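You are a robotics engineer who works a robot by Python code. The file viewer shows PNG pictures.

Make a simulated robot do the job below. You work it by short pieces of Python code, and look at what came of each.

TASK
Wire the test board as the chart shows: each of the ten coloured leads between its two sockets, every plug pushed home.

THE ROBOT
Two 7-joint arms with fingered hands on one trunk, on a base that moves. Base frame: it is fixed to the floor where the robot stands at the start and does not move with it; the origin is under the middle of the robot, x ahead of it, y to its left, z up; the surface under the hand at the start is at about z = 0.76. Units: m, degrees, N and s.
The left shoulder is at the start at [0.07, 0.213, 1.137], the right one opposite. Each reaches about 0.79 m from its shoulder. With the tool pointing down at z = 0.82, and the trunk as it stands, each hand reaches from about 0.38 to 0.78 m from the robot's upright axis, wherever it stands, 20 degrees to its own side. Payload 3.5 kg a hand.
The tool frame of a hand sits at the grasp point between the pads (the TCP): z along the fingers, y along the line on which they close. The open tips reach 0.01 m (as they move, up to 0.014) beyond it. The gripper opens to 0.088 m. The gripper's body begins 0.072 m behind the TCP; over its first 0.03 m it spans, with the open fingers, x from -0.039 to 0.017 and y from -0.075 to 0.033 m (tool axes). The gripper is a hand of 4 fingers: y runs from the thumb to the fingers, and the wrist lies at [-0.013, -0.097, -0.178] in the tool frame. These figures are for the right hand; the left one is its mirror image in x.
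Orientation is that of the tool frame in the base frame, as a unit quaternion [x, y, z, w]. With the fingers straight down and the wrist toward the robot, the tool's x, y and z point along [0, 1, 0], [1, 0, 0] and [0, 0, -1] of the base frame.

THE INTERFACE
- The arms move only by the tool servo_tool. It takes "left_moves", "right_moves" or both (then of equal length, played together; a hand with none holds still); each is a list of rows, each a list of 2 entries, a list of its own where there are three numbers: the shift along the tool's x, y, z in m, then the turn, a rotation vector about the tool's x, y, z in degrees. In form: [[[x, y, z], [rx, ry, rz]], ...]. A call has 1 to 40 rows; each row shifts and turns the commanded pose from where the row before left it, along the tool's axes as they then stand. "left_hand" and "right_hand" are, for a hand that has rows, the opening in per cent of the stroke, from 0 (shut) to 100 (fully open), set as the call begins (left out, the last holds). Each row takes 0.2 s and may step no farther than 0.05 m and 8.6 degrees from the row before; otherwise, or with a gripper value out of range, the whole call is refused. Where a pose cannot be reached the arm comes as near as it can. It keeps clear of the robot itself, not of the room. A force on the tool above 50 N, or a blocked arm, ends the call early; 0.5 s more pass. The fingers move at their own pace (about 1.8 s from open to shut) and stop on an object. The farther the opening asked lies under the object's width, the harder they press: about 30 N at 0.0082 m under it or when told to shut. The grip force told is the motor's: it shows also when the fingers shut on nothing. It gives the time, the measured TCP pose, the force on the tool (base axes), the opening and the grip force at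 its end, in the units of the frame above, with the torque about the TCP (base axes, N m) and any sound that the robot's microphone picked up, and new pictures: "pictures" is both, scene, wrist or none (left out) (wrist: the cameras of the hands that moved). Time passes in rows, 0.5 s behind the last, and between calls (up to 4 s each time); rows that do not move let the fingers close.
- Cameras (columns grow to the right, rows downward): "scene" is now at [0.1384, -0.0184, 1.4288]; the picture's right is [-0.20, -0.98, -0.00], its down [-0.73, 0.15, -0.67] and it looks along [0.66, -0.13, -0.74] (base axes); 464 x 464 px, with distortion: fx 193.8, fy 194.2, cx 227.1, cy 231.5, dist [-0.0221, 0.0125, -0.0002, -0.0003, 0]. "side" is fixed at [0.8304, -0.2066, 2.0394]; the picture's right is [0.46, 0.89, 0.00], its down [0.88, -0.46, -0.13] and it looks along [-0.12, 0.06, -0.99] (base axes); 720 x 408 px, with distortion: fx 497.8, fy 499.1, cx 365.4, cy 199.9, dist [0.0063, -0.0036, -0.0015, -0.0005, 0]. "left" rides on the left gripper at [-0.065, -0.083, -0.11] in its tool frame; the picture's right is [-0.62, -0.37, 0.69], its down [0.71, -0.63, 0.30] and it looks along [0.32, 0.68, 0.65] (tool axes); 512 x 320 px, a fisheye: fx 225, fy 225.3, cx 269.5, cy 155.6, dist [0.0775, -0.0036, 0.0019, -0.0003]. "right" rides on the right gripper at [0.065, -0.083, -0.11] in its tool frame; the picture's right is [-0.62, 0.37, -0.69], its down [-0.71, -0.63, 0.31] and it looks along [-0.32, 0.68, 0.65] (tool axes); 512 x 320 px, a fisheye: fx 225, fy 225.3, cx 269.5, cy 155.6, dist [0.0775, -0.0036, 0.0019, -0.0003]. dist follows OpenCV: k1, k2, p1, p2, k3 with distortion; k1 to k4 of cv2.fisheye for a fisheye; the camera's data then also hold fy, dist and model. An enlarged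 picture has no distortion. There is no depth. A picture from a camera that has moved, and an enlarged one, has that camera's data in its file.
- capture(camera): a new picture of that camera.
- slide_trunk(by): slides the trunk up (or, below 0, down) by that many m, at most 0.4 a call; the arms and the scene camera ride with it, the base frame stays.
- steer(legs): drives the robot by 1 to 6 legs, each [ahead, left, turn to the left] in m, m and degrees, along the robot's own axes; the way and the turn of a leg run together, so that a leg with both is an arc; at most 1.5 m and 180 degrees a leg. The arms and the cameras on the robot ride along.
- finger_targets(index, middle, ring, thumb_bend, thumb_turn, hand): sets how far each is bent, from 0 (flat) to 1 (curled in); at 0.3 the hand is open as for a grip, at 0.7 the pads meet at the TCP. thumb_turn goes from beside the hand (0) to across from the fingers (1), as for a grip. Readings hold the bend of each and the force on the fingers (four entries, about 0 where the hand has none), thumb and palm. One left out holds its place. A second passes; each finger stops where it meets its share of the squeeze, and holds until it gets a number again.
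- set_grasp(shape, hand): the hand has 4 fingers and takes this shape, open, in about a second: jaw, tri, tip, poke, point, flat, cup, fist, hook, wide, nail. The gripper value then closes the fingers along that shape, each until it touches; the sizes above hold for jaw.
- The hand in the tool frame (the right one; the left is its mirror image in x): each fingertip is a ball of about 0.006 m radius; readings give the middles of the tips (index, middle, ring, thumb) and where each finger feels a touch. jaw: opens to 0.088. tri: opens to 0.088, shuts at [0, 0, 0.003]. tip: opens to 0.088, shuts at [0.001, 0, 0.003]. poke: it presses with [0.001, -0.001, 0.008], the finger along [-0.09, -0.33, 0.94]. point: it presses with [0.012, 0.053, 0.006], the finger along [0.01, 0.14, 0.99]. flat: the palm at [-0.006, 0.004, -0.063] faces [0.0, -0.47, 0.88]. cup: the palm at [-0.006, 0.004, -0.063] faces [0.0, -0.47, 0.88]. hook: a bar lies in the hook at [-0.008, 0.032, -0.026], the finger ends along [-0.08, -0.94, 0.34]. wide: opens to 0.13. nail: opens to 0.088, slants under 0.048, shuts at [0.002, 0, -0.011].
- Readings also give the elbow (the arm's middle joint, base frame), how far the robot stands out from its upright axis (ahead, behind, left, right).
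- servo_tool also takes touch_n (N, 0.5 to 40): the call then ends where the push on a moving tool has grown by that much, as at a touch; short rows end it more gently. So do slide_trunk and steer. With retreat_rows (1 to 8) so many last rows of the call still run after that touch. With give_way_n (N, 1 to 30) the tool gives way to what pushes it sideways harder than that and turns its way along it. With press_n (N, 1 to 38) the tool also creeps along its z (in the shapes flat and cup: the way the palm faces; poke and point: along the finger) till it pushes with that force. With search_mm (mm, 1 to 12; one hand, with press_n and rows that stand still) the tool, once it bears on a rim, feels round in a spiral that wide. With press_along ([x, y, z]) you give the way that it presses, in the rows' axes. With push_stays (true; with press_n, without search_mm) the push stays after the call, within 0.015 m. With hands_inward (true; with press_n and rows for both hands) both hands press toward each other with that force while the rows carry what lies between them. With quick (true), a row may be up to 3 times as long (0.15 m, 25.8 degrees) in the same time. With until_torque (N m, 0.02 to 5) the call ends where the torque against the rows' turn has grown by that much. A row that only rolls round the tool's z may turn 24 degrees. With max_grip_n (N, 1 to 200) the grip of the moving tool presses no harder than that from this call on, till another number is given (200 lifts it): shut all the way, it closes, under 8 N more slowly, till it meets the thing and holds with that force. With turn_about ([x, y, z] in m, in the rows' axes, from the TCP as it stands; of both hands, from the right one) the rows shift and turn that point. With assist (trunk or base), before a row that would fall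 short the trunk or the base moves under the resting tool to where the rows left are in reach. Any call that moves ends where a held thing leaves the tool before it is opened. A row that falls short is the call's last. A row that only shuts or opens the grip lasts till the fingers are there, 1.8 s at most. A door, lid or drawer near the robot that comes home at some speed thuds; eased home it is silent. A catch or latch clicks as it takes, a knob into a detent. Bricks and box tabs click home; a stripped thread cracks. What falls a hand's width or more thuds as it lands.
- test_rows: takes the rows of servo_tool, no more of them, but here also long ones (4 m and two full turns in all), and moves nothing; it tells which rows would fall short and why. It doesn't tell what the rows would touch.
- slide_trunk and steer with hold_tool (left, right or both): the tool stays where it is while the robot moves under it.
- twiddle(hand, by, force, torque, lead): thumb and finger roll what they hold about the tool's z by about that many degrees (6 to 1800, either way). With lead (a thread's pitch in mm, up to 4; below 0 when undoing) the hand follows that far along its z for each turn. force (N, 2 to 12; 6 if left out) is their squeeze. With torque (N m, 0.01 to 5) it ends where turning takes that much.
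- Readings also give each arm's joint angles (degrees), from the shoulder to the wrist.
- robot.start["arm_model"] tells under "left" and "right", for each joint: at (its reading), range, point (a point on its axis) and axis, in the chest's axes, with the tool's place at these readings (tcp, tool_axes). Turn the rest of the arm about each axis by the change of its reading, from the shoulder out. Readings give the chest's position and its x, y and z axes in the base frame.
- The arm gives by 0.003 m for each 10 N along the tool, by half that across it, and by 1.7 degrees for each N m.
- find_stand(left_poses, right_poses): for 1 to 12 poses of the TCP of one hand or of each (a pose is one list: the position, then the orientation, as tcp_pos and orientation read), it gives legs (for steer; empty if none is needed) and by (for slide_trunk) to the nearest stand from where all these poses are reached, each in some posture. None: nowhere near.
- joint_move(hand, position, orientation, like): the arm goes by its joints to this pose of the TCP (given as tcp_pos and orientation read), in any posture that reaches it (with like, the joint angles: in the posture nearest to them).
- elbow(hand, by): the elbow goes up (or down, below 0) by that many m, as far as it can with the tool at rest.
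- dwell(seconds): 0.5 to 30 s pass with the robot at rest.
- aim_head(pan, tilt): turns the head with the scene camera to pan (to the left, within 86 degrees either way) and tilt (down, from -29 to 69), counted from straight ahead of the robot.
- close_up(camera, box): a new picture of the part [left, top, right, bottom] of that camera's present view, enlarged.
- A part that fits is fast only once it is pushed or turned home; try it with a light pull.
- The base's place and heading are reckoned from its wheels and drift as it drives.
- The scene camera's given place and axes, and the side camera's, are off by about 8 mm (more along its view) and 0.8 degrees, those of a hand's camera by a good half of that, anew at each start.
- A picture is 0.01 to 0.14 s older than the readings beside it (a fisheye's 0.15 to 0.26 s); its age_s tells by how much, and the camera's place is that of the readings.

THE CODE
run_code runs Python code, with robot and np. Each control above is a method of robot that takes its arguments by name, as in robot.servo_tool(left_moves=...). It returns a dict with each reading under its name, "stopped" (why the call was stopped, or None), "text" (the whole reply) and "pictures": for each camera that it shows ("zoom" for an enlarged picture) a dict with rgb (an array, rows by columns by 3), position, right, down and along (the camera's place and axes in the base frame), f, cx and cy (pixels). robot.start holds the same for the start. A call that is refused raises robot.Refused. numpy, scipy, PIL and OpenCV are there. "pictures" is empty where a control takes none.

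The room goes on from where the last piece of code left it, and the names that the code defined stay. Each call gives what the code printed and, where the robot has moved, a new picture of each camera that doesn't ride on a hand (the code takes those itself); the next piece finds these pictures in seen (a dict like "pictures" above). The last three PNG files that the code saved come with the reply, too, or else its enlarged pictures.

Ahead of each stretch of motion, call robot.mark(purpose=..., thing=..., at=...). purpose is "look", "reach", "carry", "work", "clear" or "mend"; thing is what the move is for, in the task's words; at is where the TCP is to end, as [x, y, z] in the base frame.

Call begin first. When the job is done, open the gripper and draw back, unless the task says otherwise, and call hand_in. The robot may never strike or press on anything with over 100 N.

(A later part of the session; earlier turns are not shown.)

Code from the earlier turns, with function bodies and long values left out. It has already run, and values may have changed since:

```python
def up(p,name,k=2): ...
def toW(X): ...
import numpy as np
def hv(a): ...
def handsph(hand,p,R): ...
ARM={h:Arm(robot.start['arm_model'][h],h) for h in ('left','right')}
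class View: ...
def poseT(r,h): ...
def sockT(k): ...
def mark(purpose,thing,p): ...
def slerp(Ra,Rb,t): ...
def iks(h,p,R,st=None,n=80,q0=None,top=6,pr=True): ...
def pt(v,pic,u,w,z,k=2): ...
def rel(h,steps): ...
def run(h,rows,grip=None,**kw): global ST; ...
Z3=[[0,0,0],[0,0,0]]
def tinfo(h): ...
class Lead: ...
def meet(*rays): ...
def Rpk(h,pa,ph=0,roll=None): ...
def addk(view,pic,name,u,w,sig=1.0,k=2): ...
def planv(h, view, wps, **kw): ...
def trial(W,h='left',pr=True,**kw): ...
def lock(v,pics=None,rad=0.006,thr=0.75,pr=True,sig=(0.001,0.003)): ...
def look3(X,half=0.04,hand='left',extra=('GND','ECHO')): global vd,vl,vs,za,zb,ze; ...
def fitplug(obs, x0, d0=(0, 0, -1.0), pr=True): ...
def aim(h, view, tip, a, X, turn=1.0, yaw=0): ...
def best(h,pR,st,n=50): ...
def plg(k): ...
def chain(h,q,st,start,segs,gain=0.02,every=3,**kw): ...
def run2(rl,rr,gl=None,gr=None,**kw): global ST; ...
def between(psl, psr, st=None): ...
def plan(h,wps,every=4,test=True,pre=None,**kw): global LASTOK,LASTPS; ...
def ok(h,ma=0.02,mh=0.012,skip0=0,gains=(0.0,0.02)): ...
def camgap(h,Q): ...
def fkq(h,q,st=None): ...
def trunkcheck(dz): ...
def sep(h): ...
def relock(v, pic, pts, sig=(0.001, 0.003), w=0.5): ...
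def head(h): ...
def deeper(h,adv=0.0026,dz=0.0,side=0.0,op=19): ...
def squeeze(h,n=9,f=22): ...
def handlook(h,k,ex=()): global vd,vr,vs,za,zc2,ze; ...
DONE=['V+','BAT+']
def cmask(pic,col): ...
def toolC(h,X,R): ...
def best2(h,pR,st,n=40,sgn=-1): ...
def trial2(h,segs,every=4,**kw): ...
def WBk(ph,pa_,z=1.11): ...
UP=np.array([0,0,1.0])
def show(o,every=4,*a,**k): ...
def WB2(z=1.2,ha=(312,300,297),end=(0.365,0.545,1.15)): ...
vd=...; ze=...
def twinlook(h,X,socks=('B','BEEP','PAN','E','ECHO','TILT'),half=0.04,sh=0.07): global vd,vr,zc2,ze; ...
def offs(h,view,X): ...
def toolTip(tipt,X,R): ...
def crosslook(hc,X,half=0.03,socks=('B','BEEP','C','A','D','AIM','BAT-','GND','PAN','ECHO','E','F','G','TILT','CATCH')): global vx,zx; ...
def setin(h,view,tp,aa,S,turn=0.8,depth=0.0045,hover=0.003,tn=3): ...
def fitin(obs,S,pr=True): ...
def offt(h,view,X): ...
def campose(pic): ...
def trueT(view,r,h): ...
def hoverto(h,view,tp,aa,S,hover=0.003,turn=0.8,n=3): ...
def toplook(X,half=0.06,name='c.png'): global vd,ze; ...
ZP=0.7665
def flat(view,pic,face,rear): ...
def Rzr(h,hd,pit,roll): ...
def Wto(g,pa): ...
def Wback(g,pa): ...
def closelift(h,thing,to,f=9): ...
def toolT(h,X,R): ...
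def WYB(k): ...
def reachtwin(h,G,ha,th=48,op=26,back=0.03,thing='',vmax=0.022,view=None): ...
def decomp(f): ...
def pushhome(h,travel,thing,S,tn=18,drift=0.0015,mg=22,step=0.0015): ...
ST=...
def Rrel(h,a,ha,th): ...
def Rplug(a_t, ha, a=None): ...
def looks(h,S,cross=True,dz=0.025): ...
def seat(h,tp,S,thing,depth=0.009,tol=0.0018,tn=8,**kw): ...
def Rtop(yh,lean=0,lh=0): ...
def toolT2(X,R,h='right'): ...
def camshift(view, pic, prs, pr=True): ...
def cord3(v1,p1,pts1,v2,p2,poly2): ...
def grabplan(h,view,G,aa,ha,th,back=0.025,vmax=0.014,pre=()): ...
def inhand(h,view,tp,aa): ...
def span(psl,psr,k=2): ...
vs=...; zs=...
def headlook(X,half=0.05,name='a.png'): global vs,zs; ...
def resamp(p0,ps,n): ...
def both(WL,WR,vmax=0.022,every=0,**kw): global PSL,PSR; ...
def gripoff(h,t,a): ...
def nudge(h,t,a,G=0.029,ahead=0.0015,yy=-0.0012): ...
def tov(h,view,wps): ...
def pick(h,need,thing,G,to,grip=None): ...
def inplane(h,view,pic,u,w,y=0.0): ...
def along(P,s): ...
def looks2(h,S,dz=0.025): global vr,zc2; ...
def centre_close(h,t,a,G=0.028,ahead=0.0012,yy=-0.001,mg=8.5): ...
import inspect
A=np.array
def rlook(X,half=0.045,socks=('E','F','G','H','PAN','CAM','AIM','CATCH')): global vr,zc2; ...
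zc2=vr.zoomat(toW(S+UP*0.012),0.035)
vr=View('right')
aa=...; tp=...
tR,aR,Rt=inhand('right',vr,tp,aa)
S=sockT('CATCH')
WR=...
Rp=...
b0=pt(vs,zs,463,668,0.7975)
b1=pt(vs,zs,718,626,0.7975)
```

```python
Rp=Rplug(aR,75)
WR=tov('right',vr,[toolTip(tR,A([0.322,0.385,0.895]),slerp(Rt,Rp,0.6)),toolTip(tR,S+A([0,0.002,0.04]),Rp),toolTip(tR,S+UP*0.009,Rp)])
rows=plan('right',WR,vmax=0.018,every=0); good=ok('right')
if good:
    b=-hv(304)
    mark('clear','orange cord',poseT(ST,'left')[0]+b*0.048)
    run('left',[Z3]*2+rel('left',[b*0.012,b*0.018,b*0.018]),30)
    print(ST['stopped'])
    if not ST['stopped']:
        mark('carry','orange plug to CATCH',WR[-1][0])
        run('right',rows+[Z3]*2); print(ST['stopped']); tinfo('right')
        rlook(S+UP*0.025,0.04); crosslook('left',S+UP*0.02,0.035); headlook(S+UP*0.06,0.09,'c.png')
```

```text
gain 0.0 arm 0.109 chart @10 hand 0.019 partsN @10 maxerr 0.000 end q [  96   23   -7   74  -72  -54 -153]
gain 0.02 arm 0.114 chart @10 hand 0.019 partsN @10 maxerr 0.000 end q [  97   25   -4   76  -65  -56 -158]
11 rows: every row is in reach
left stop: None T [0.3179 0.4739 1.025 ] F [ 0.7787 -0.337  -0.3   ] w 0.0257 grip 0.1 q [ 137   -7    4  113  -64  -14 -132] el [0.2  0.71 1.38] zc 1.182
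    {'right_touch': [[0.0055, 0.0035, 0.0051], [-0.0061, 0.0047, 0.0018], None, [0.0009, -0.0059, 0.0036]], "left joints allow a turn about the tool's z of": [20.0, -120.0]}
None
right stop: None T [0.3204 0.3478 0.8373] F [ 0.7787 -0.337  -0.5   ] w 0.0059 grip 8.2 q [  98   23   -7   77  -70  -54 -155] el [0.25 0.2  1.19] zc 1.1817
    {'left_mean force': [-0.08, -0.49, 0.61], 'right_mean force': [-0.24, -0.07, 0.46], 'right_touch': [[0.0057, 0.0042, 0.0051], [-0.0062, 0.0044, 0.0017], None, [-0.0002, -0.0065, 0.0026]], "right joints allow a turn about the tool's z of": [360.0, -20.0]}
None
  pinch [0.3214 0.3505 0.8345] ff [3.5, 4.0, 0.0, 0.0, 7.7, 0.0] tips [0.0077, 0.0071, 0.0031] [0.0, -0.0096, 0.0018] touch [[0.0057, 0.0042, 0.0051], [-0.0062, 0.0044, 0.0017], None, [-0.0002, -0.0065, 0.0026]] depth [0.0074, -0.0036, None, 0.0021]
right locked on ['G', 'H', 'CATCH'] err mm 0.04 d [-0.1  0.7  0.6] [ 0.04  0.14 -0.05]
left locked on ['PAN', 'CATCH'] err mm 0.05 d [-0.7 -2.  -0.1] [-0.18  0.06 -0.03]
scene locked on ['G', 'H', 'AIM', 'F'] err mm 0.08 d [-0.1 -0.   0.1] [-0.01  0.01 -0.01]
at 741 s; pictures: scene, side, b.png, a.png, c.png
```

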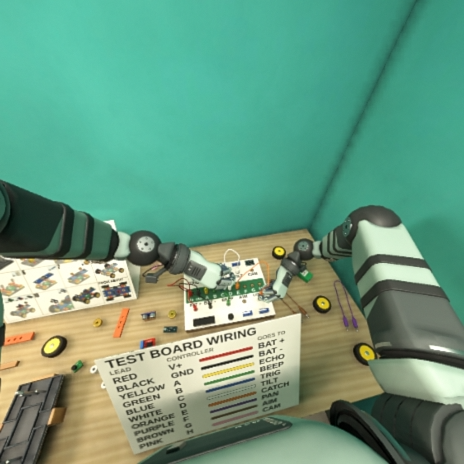

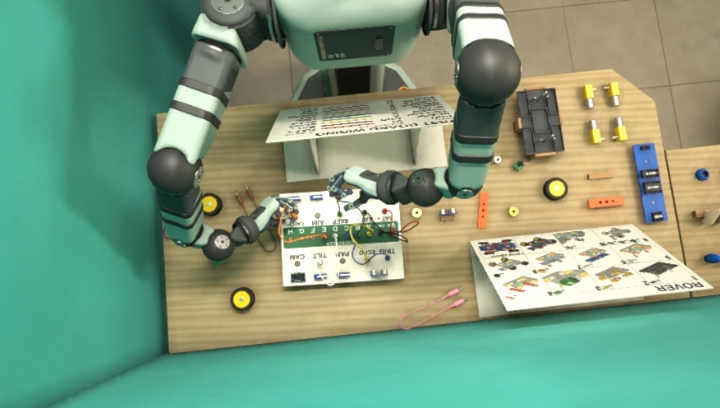

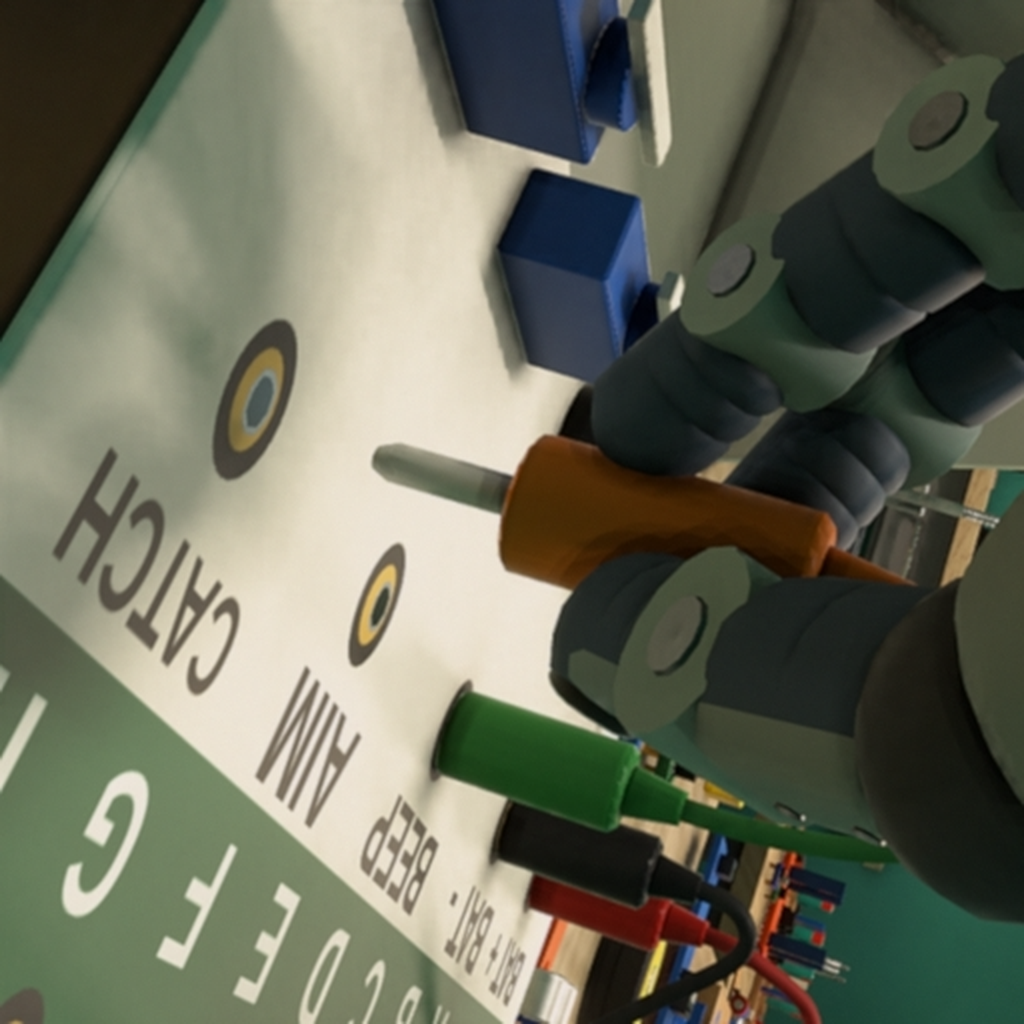

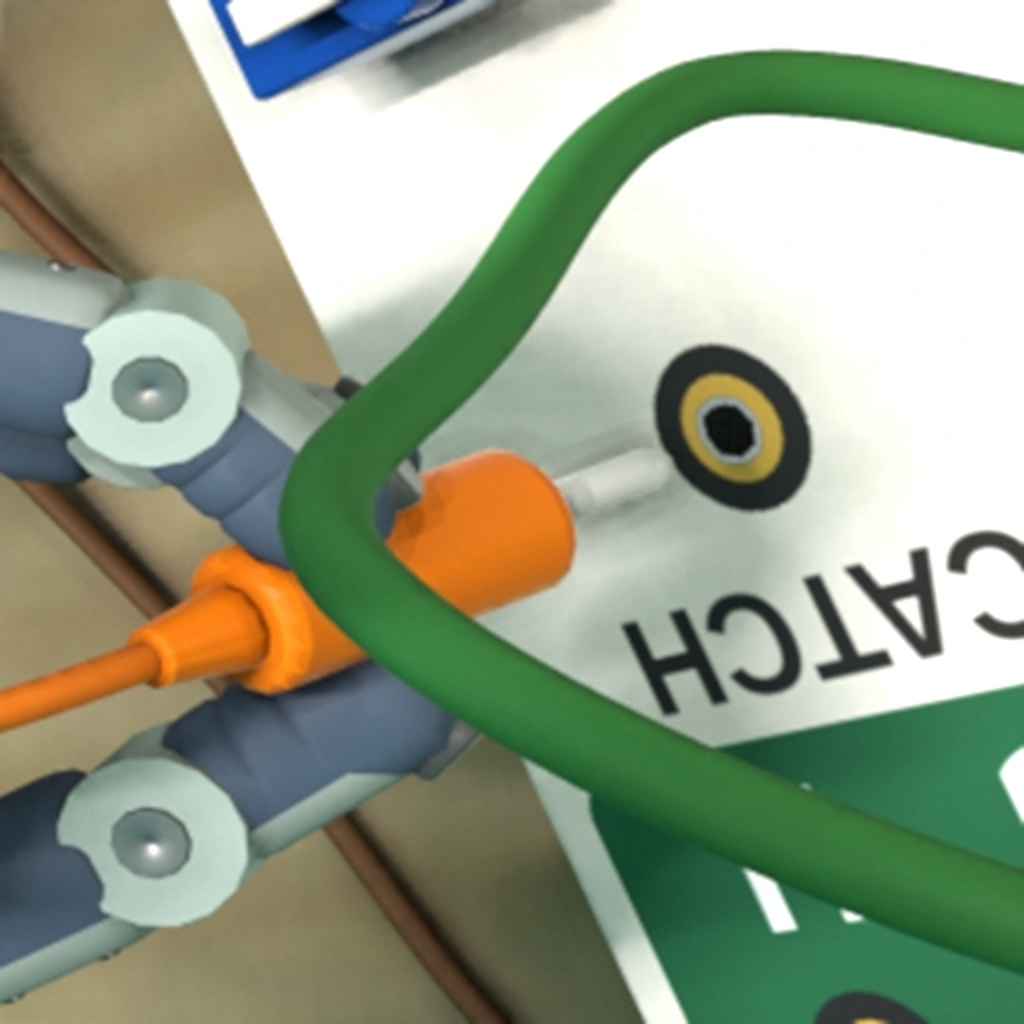

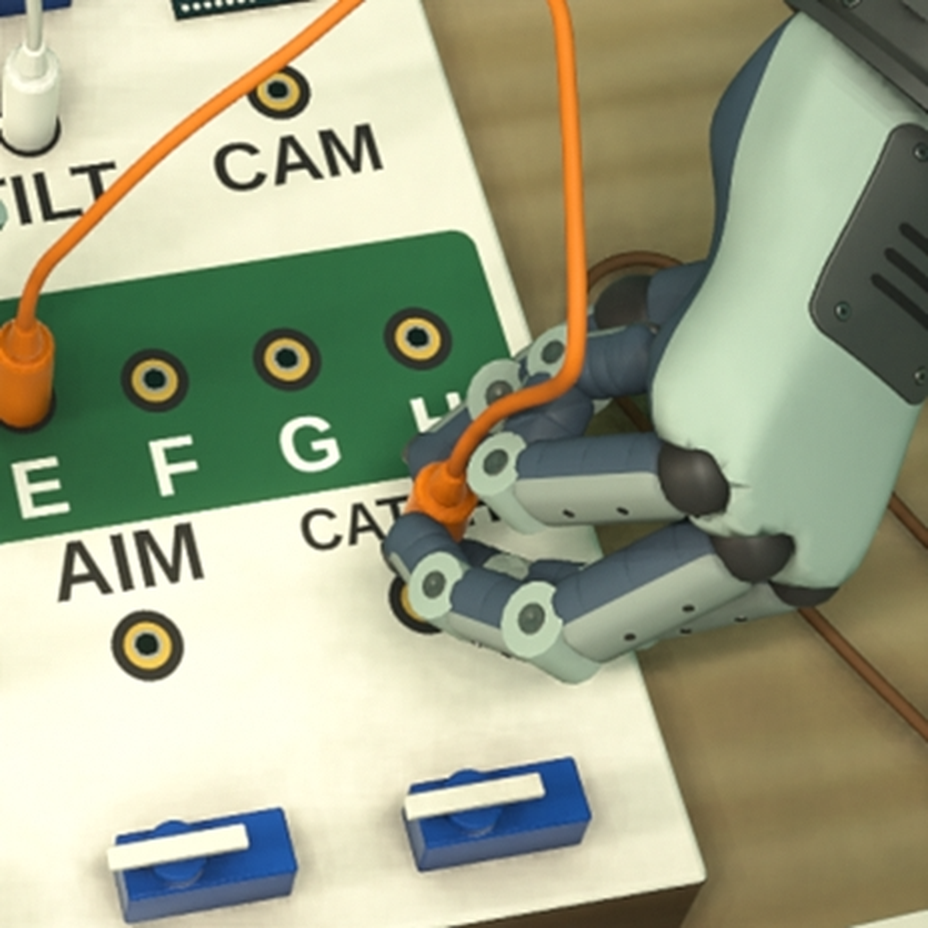

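```python
tp,aa=fitplug([(vr,zc2,'tip',373,458),(vr,zc2,'face',528,501),(vx,zx,'tip',668,462),(vx,zx,'rear',250,620),(vx,zx,'boot',152,656),(vs,zs,'boot',457,468)],S+UP*0.01)
print((tp-S)*1000)
run('right',hoverto('right',vr,tp,aa,S,hover=0.003)+[Z3]*2)
print(ST['stopped'])
rlook(S+UP*0.02,0.04); crosslook('left',S+UP*0.018,0.035)
```

```text
plug tip [0.3226 0.353  0.8079] dir [ 0.007  0.063 -0.998] tilt 3.6 heading 83 max res mm 0.46
[ 0.5526  4.0495 10.4272]
move [-0.4 -2.6 -7.4]
right stop: None T [0.3207 0.3448 0.8295] F [-0.5909  0.9491 -1.1   ] w 0.0059 grip 8.6 q [  98   22   -9   77  -68  -53 -156] el [0.26 0.21 1.19] zc 1.1817
    {'left_mean force': [0.25, 0.11, -0.06], 'right_mean force': [0.06, 0.01, 0.15], 'right_touch': [[0.006, 0.0041, 0.0049], [-0.0058, 0.0052, 0.0024], None, [0.0002, -0.0059, 0.0025]], "right joints allow a turn about the tool's z of": [200.0, -20.0]}
None
right locked on ['G', 'F', 'H', 'CATCH'] err mm 0.05 d [0.9 2.  1.7] [-0.06  0.09 -0.06]
left locked on ['PAN', 'CATCH'] err mm 0.05 d [-0.7 -1.9 -0.1] [-0.19  0.07 -0.03]
at 742 s; pictures: scene, side, b.png, a.png
```

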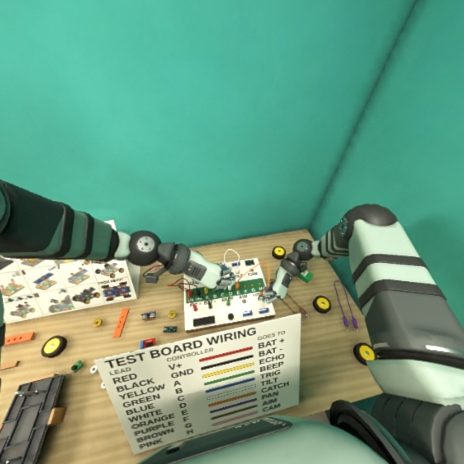

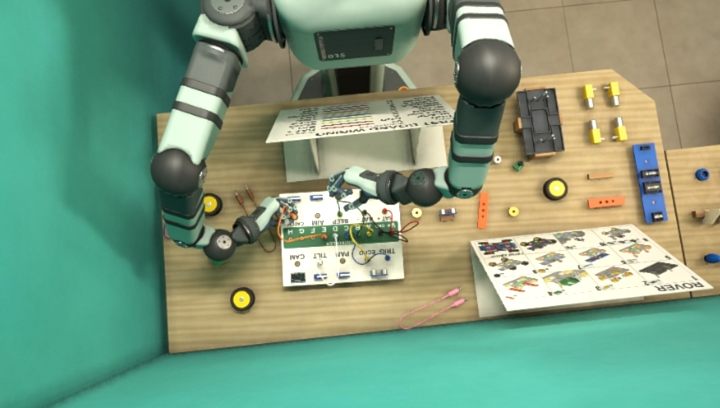

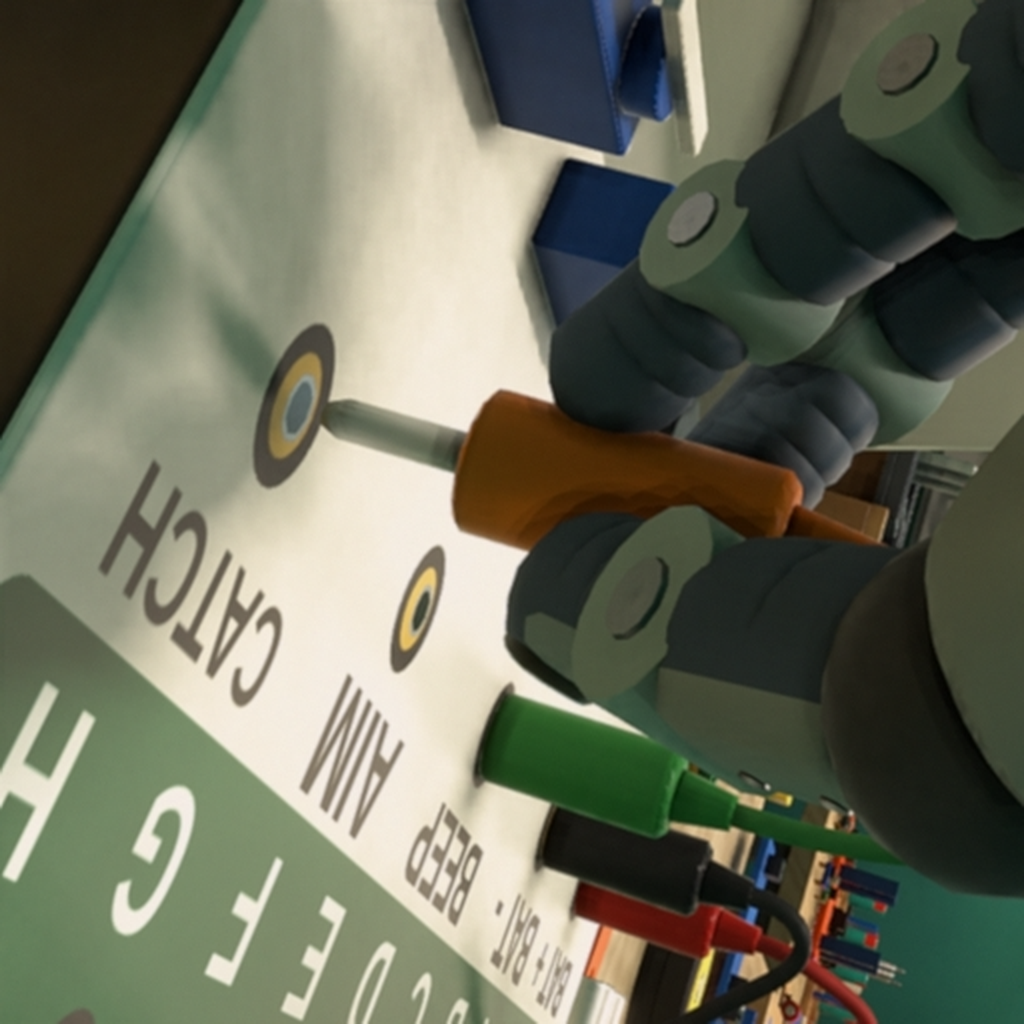

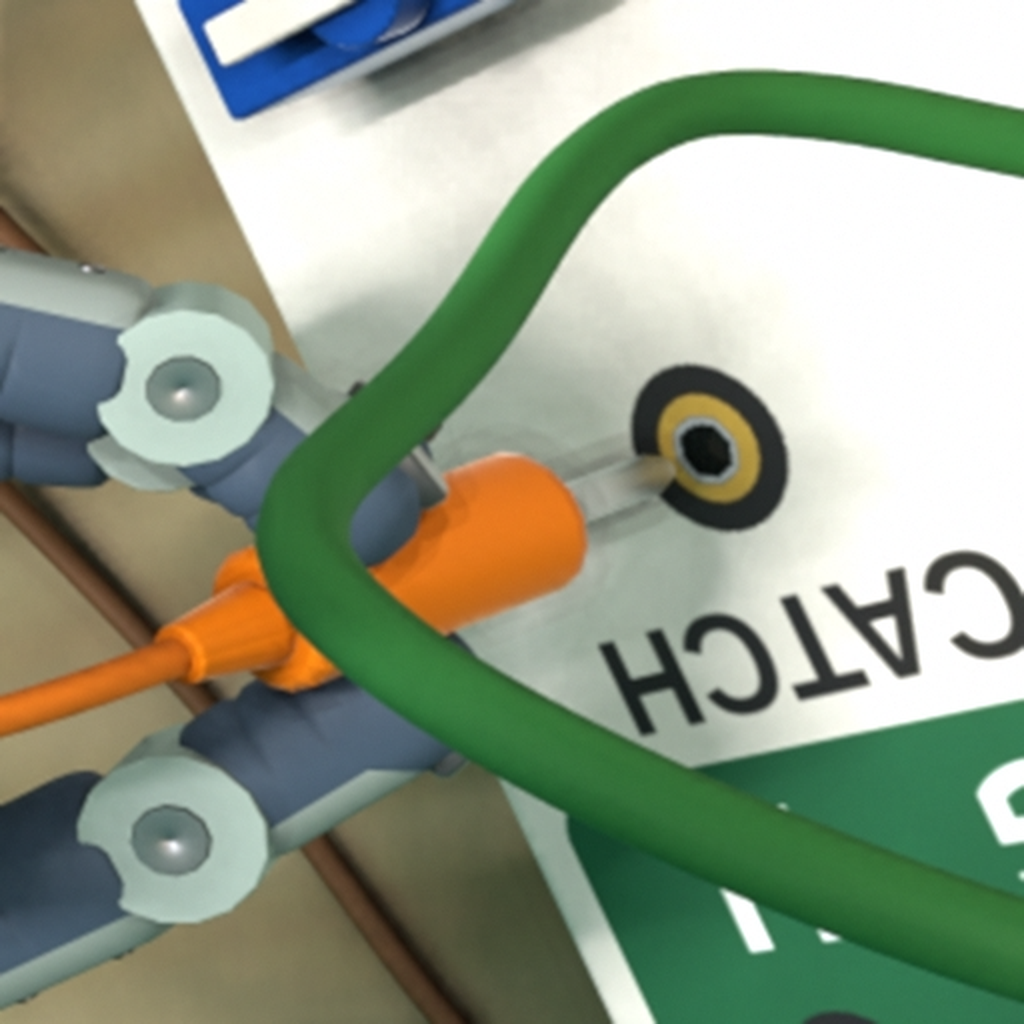

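```python
tp,aa=fitplug([(vr,zc2,'tip',322,413),(vr,zc2,'face',481,458),(vx,zx,'tip',677,466),(vx,zx,'rear',273,618),(vx,zx,'boot',181,654)],S+UP*0.003)
if seat('right',tp,S,'orange plug into CATCH',depth=0.010,tol=0.0022):
    print(ST['stopped'], ST.get('heard'))
    vr=View('right'); zc2=vr.zoomat(toW(S+UP*0.015),0.035); up(zc2,'b.png',2)
```

```text
plug tip [0.3223 0.3483 0.8005] dir [ 0.007  0.025 -1.   ] tilt 1.5 heading 74 max res mm 0.41
offset mm [-0.2  0.7 -3. ]
right stop: None T [0.3183 0.3446 0.8169] F [-0.926   0.7089  5.4   ] w 0.006 grip 8.4 q [  95   22   -8   74  -68  -53 -156] el [0.26 0.2  1.18] zc 1.1817
    {'right_touch': [[0.0066, 0.0041, 0.0047], [-0.0057, 0.0048, 0.0021], None, [-0.0012, -0.006, 0.0033]], "right joints allow a turn about the tool's z of": [360.0, -20.0]}
  pinch [0.3193 0.3472 0.814 ] ff [4.4, 5.0, 0.0, 0.0, 8.2, 0.0] tips [0.0077, 0.0071, 0.0031] [-0.0004, -0.0098, 0.0022] touch [[0.0066, 0.0041, 0.0047], [-0.0057, 0.0048, 0.0021], None, [-0.0012, -0.006, 0.0033]] depth [0.0077, -0.0027, None, 0.0019]
None None
at 744 s; pictures: scene, side, b.png
```

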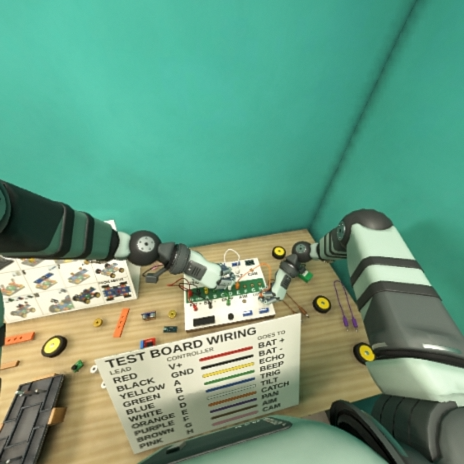

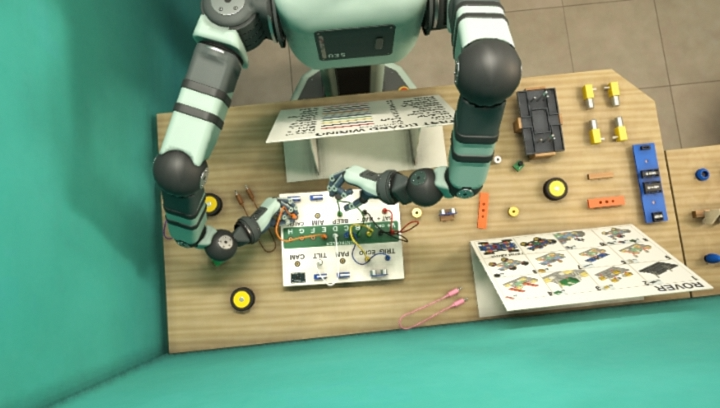

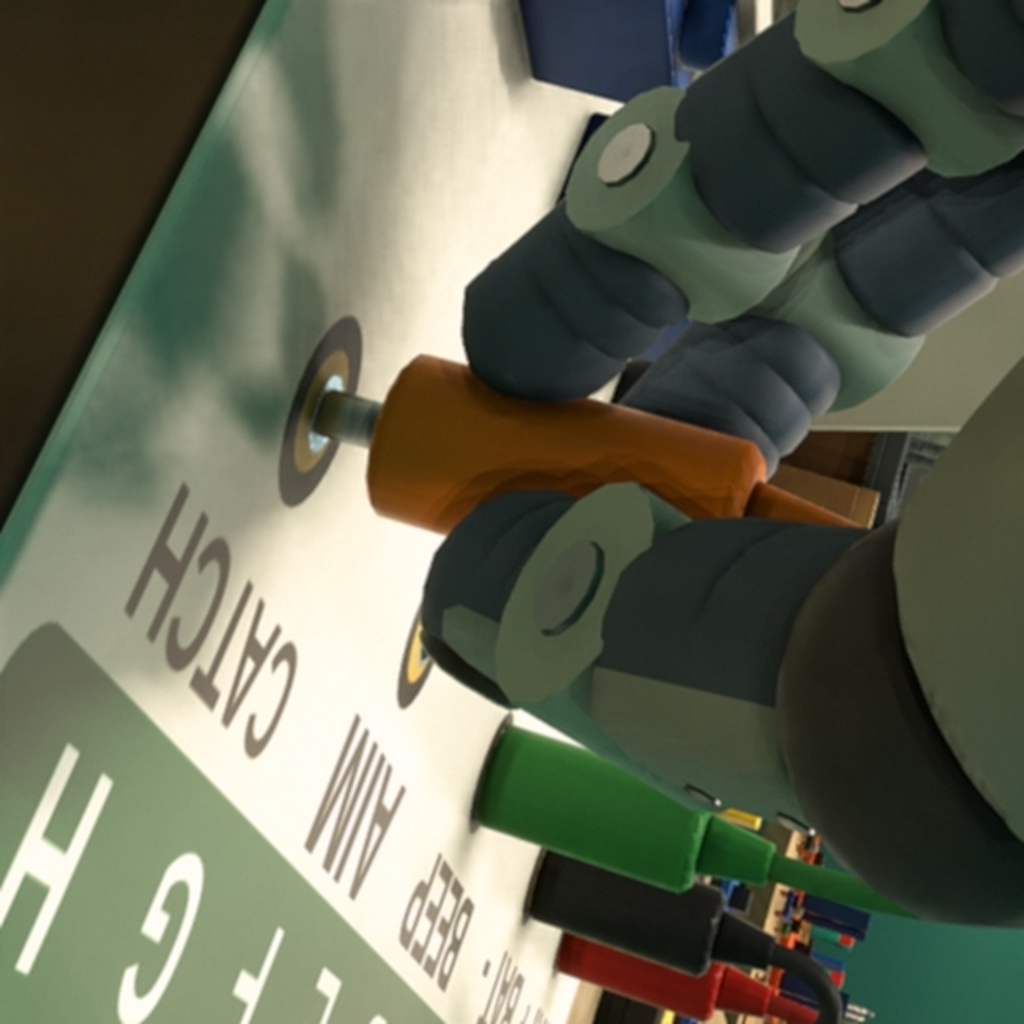

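```python
pushhome('right',0.011,'orange plug home in CATCH',S,tn=13,drift=0.0,mg=14)
print(ST['stopped'])
vr=View('right'); zc2=vr.zoomat(toW(S+UP*0.012),0.035); up(zc2,'b.png',2)
headlook(A([0.36,0.37,0.88]),0.09,'a.png'); toplook(A([0.36,0.37,0.88]),0.07,'c.png')
```

```text
right stop: None T [0.3186 0.3449 0.8093] F [ 0.4281  0.277  13.4   ] w 0.0055 grip 14.1 q [  94   22   -7   73  -68  -53 -156] el [0.25 0.21 1.17] zc 1.1813
    {'right_touch': [[0.0067, 0.004, 0.005], [-0.0055, 0.0056, 0.002], None, [-0.0023, -0.0062, 0.0021]], "right joints allow a turn about the tool's z of": [360.0, -20.0], 'heard': 'snap'}
HEARD snap
  pinch [0.3196 0.3475 0.8064] ff [9.2, 8.4, 0.0, 0.1, 15.0, 0.1] tips [0.007, 0.0061, 0.002] [-0.0029, -0.0097, 0.0016] touch [[0.0067, 0.004, 0.005], [-0.0055, 0.0056, 0.002], None, [-0.0023, -0.0062, 0.0021]] depth [0.008, -0.0027, None, 0.0002]
None
scene locked on ['F', 'G', 'H', 'AIM'] err mm 0.07 d [-0. -0. -0.] [-0.01  0.01 -0.01]
side locked on ['PAN', 'CAM', 'AIM'] err mm 0.15 d [0.  0.  0.2] [ 0.   -0.    0.03]
at 746 s; pictures: scene, side, b.png, a.png, c.png
```

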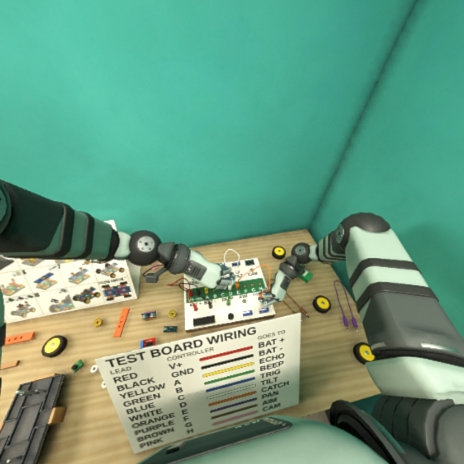

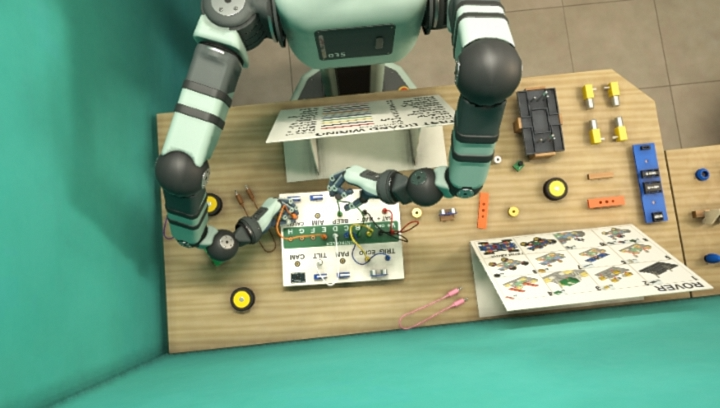

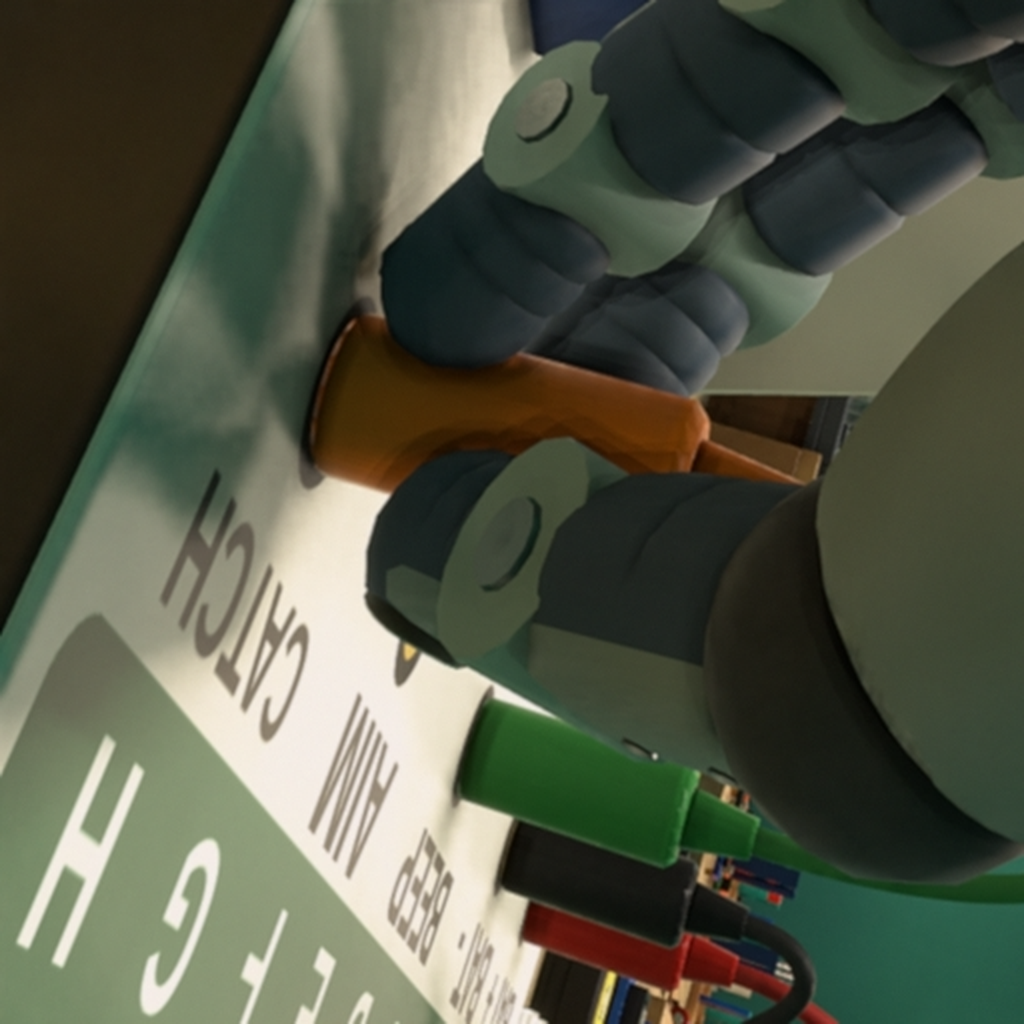

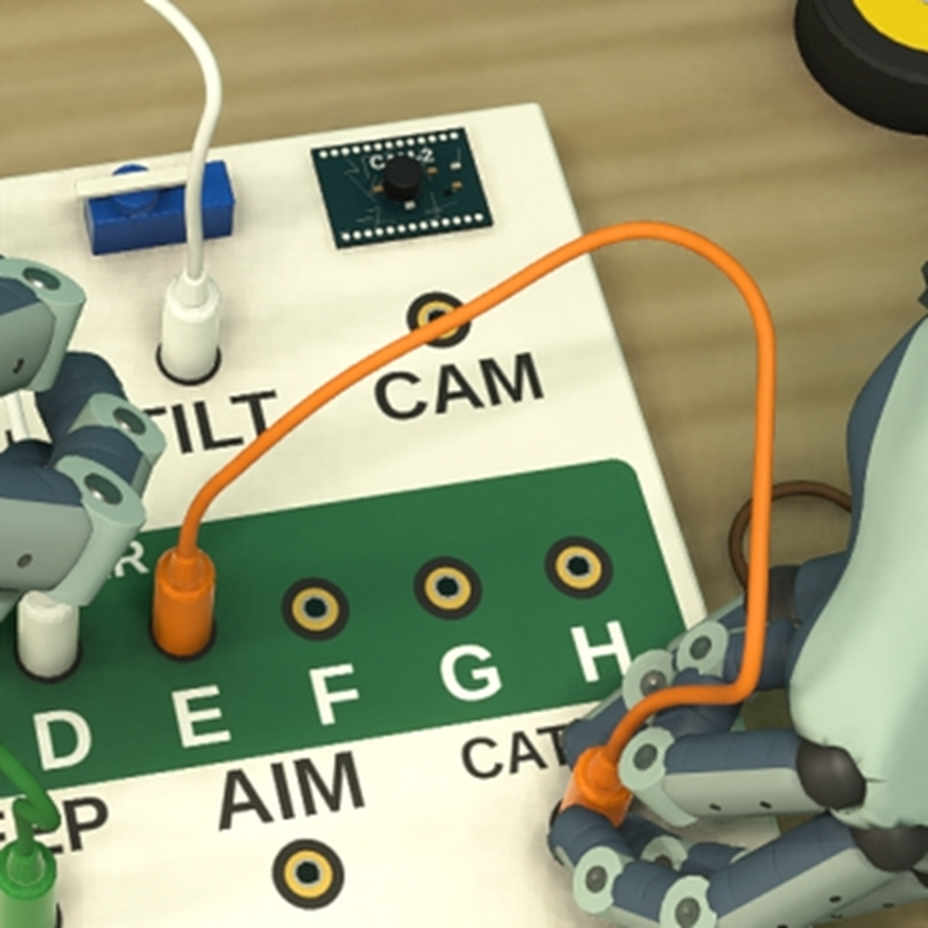

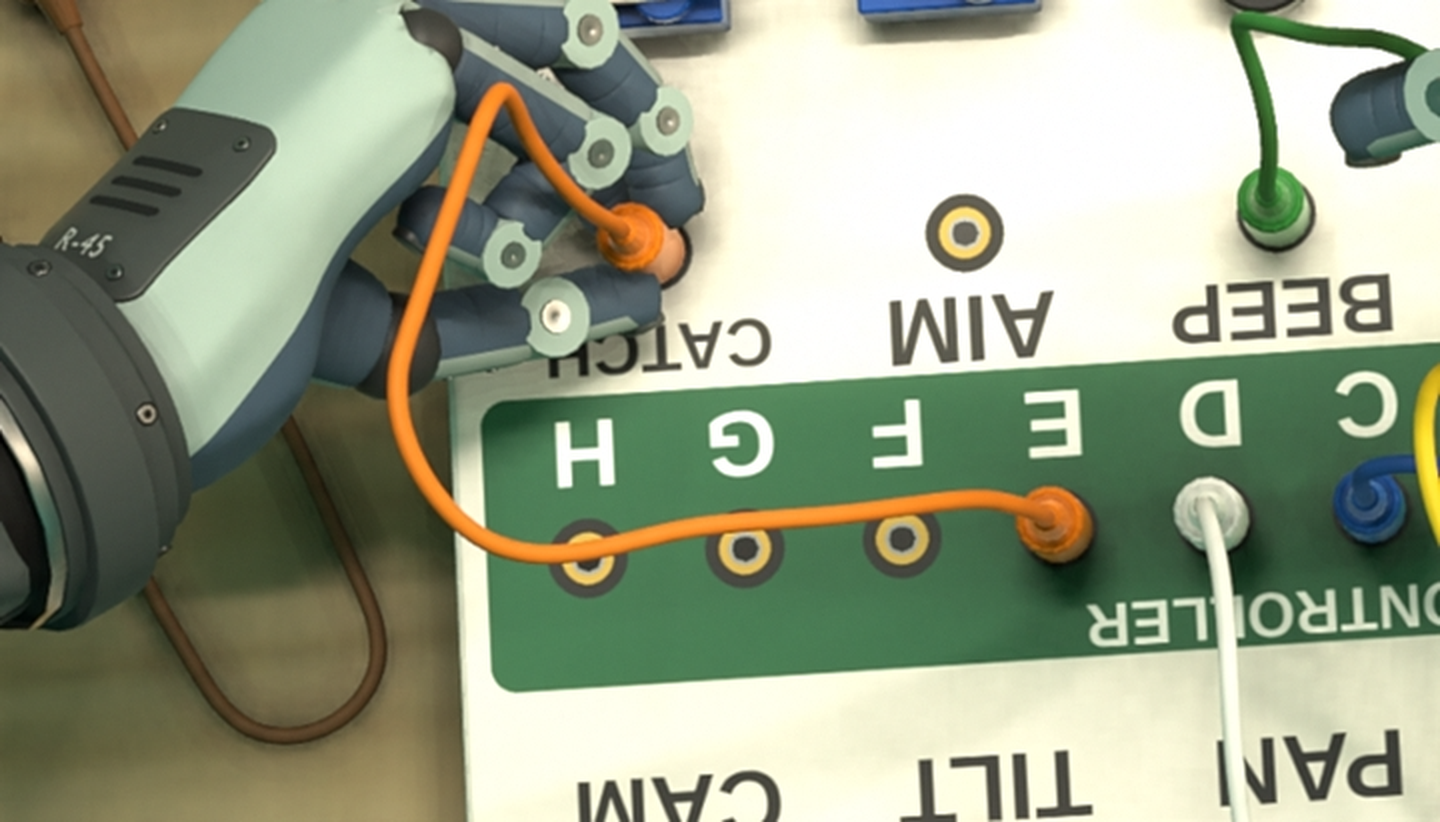

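```python
DONE.append('CATCH')
Po=cord3(vs,zs,[(210,490),(290,420),(400,348),(500,292),(580,245),(650,230),(720,260),(765,330),(765,480),(752,680),(670,697)],vd,ze,[(1050,518),(980,497),(850,512),(740,520),(620,545),(540,555),(460,525),(405,440),(400,370),(440,250),(480,130),(505,92),(545,165),(590,215),(630,237)])
print({h:np.round(np.degrees(ARM[h].lo)).tolist() if hasattr(ARM[h],'lo') else dir(ARM[h]) for h in ARM}, np.round(np.degrees(ARM['right'].hi)))
headlook(A([0.19,0.07,ZP]),0.05,'a.png')
print(decomp(trial2)); print(decomp(iks)[:800])
```

```text
(210, 490) [1012.  507.] [0.3776 0.414  0.8568] 0.0
(290, 420) [917. 504.] [0.3771 0.3998 0.8795] 0.3
(400, 348) [782. 517.] [0.3781 0.3795 0.897 ] 0.0
(500, 292) [660. 537.] [0.3801 0.3607 0.9073] 0.2
(580, 245) [623. 233.] [0.3391 0.3696 0.9905] 0.1
(650, 230) [559. 180.] [0.3317 0.3625 1.0041] 0.1
(720, 260) [506.  94.] [0.3192 0.3571 1.0135] 0.0
(765, 330) [400. 370.] [0.3509 0.3242 0.9299] 0.4
(765, 480) [417. 318.] [0.3395 0.3223 0.896 ] 0.0
(752, 680) [412. 451.] [0.3521 0.3005 0.7795] 0.0
(670, 697) [563. 186.] [0.3165 0.3435 0.8651] 0.1
{'left': [-66.0, -23.0, -147.0, 2.0, -84.0, -115.0, -172.0], 'right': [-66.0, -23.0, -147.0, 2.0, -84.0, -115.0, -172.0]} [170. 147. 147. 144.  84. 115. 172.]
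scene locked on ['F', 'G', 'H', 'AIM'] err mm 0.03 d [-0.1 -0.   0. ] [-0.01  0.02 -0.01]
p=poseT(ST,h)#0; R=poseT(ST,h)#1; ps=[]; cur=[p,R]; W=each(segs); <BUILD_MAP >; <DICT_MERGE >; <CALL_FUNCTION_EX >; s=kw; ps=(ps+=s); cur=s[-1]; <JUMP_BACKWARD to L1>; [([cur]+W)]; o=sim(h,ps,ST[(h+'_joint angles')],standT(ST),0.02); IF_FALSE every ->342; i=each(enumerate(o))#0; x=each(enumerate(o))#1; IF_TRUE ((i%every)bool(==)0) ->312; IF_TRUE (ibool(==)(len(o)-1)) ->312; <JUMP_BACKWARD to L3>;   append x; <JUMP_BACKWARD to L3>; enumerate(o); x=x; i=i; show([],1); k=int(np.ceil((len(ps)/40))); <BUILD_MAP >; <BUILD_MAP >; <DICT_MERGE >; <CALL_FUNCTION_EX >; t=torows(p,R,(ps[[(k-1),-1,k]][None:39]+[ps[-1]]))['text'].split('\n')[0]; print(len(ps),'k',k,t[None:300]); return ps; (); x=spline; i=robot.test_rows; <RERAISE >
IF_TRUE st ->52; st; st=standT(ST); s=solve(h,st,p,R,n); IF_NOT_NONE s ->126; IF_FALSE pr ->122; print('no IK'); return []; q=np.degrees(s['q']); sc_=((np.minimum(s['jm'],25)+(400*np.minimum(s['cl'],0.06)))+(400*np.minimum(s['cs'],0.02))); IF_NONE q0 ->462; sc_=(sc_-(0.08*np.linalg.norm((q-np.array(q0)),1 kw('axis',)))); out=[]; i=each(np.argsort(-sc_)); <MAKE_FUNCTION >; <SET_FUNCTION_ATTRIBUTE closure>; IF_TRUE <code>(out()) ->574; <JUMP_BACKWARD to L5>; out.append(q[i]); IF_FALSE pr ->852; print('  ik',np.round(q[i]).astype(int),('jm %.0f cl %.3f %s self %.2f'%[s['jm'][i],s['cl'][i],s['w'][i],s['cs'][i]]),np.round(s['el'][i],2)); IF_TRUE (len(out)bool(>=)top) ->886; <JUMP_BACKWARD to L5>; [i,q]; return out; all; return out
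at 746 s; pictures: a.png
```

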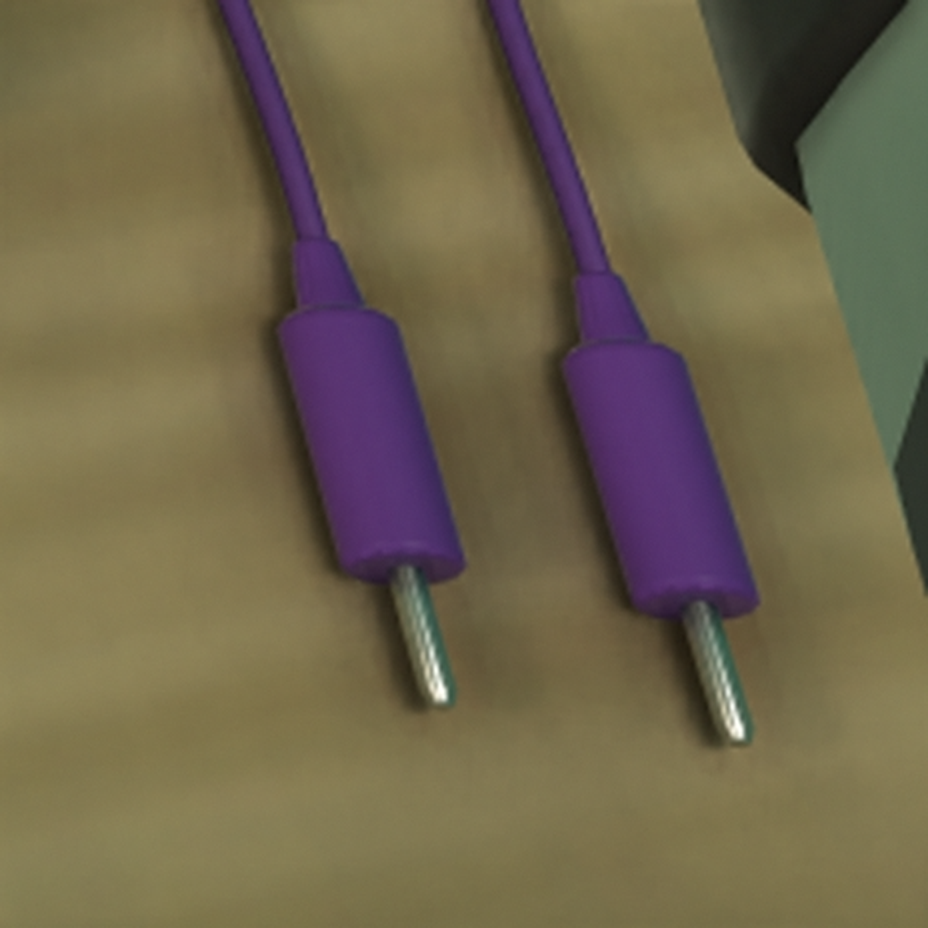

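```python
p1=flat(vs,zs,(404,567),(338,322)); p2=flat(vs,zs,(697,602),(623,357))
for nm,pp in (('p1',p1),('p2',p2)):
    G=pp[0]-pp[1]*0.026
    for yh,lean,lh in ((pp[2]+90,0,0),(pp[2]-90,0,0),(pp[2]-90,8,pp[2]+90),(pp[2]-90,12,pp[2]+90)):
        R=Rtop(yh,lean,lh); p_,R_=toolT('right',G,R)
        X,r=handsph('right',p_[None],R_[None])
        print(nm,np.round(G,3),'yh %.0f lean %d'%(yh,lean),'hand min v %.3f'%(X[0][:,1]-r).min()); iks('right',p_,R_,top=3)
```

```text
len 25.5 tip [0.1707 0.0881 0.7665] pa 161.2
len 25.3 tip [0.1612 0.0594 0.7665] pa 161.4
p1 [0.195 0.08  0.766] yh 251 lean 0 hand min v 0.042
  ik [103  11 -16 116  24   9  99] jm 28 cl 0.079 chart self 0.08 [0.27 0.26 1.22]
  ik [106  29   1 115  47  13  90] jm 29 cl 0.092 chart self 0.12 [0.24 0.17 1.22]
  ik [102  47  21 113  67  20  83] jm 17 cl 0.079 wallR self 0.15 [0.19 0.11 1.2 ]
p1 [0.195 0.08  0.766] yh 71 lean 0 hand min v -0.054
  ik [ 126   68  -23   92  -17  -39 -131] jm 41 cl -0.024 wallR self 0.19 [0.08 0.04 1.22]
  ik [ 109   56  -30   88  -48  -33 -115] jm 36 cl -0.036 wallR self 0.17 [0.14 0.07 1.21]
  ik [ 152   83  -25   91   20  -39 -151] jm 18 cl -0.024 wallR self 0.19 [0.02 0.02 1.19]
p1 [0.195 0.08  0.766] yh 71 lean 8 hand min v -0.029
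  ik [ 108   46  -36   94  -49  -22 -113] jm 35 cl -0.015 wallR self 0.15 [0.18 0.1  1.22]
  ik [   9   93  129   96   36  -26 -155] jm 17 cl -0.007 wallR self 0.20 [0.   0.02 1.18]
  ik [  35   92  105   96   39  -25 -156] jm 16 cl -0.007 wallR self 0.20 [-0.    0.02  1.17]
p1 [0.195 0.08  0.766] yh 71 lean 12 hand min v -0.016
  ik [ 133   65  -22  101    0  -25 -135] jm 37 cl 0.011 wallR self 0.18 [0.09 0.05 1.24]
  ik [ 119   52  -30  100  -27  -23 -122] jm 44 cl 0.006 wallR self 0.16 [0.15 0.08 1.24]
  ik [ 103   37  -41   96  -57  -14 -108] jm 27 cl -0.006 wallR self 0.14 [0.21 0.13 1.21]
p2 [0.186 0.051 0.766] yh 251 lean 0 hand min v 0.013
  ik [107  37   1 113  48  17  83] jm 31 cl 0.109 wallR self 0.13 [0.22 0.14 1.22]
  ik [104  18 -16 114  26  11  92] jm 30 cl 0.104 chart self 0.10 [0.26 0.22 1.22]
  ik [102  55  21 111  68  24  75] jm 16 cl 0.052 wallR self 0.16 [0.16 0.08 1.19]
p2 [0.186 0.051 0.766] yh 71 lean 0 hand min v -0.083
  ik [ 124   69  -25   86  -21  -44 -130] jm 42 cl -0.052 wallR self 0.19 [0.08 0.04 1.21]
  ik [ 141   79  -23   86    7  -45 -146] jm 26 cl -0.052 wallR self 0.19 [0.03 0.03 1.2 ]
  ik [ 108   60  -29   81  -49  -38 -114] jm 35 cl -0.060 wallR self 0.18 [0.12 0.06 1.2 ]
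p2 [0.186 0.051 0.766] yh 71 lean 8 hand min v -0.058
  ik [ 126   63  -28   93  -17  -34 -130] jm 42 cl -0.027 wallR self 0.18 [0.1  0.05 1.23]
  ik [ 108   50  -36   89  -49  -27 -113] jm 35 cl -0.039 wallR self 0.16 [0.16 0.08 1.22]
  ik [ 151   79  -26   92   20  -33 -150] jm 19 cl -0.027 wallR self 0.19 [0.03 0.03 1.21]
p2 [0.186 0.051 0.766] yh 71 lean 12 hand min v -0.045
  ik [ 126   60  -29   96  -16  -29 -129] jm 43 cl -0.015 wallR self 0.18 [0.11 0.06 1.24]
  ik [ 111   48  -36   93  -42  -24 -116] jm 42 cl -0.024 wallR self 0.16 [0.16 0.09 1.23]
  ik [ 155   80  -27   95   26  -27 -151] jm 15 cl -0.015 wallR self 0.19 [0.02 0.03 1.21]
at 746 s; pictures: none, as the robot has not moved
```

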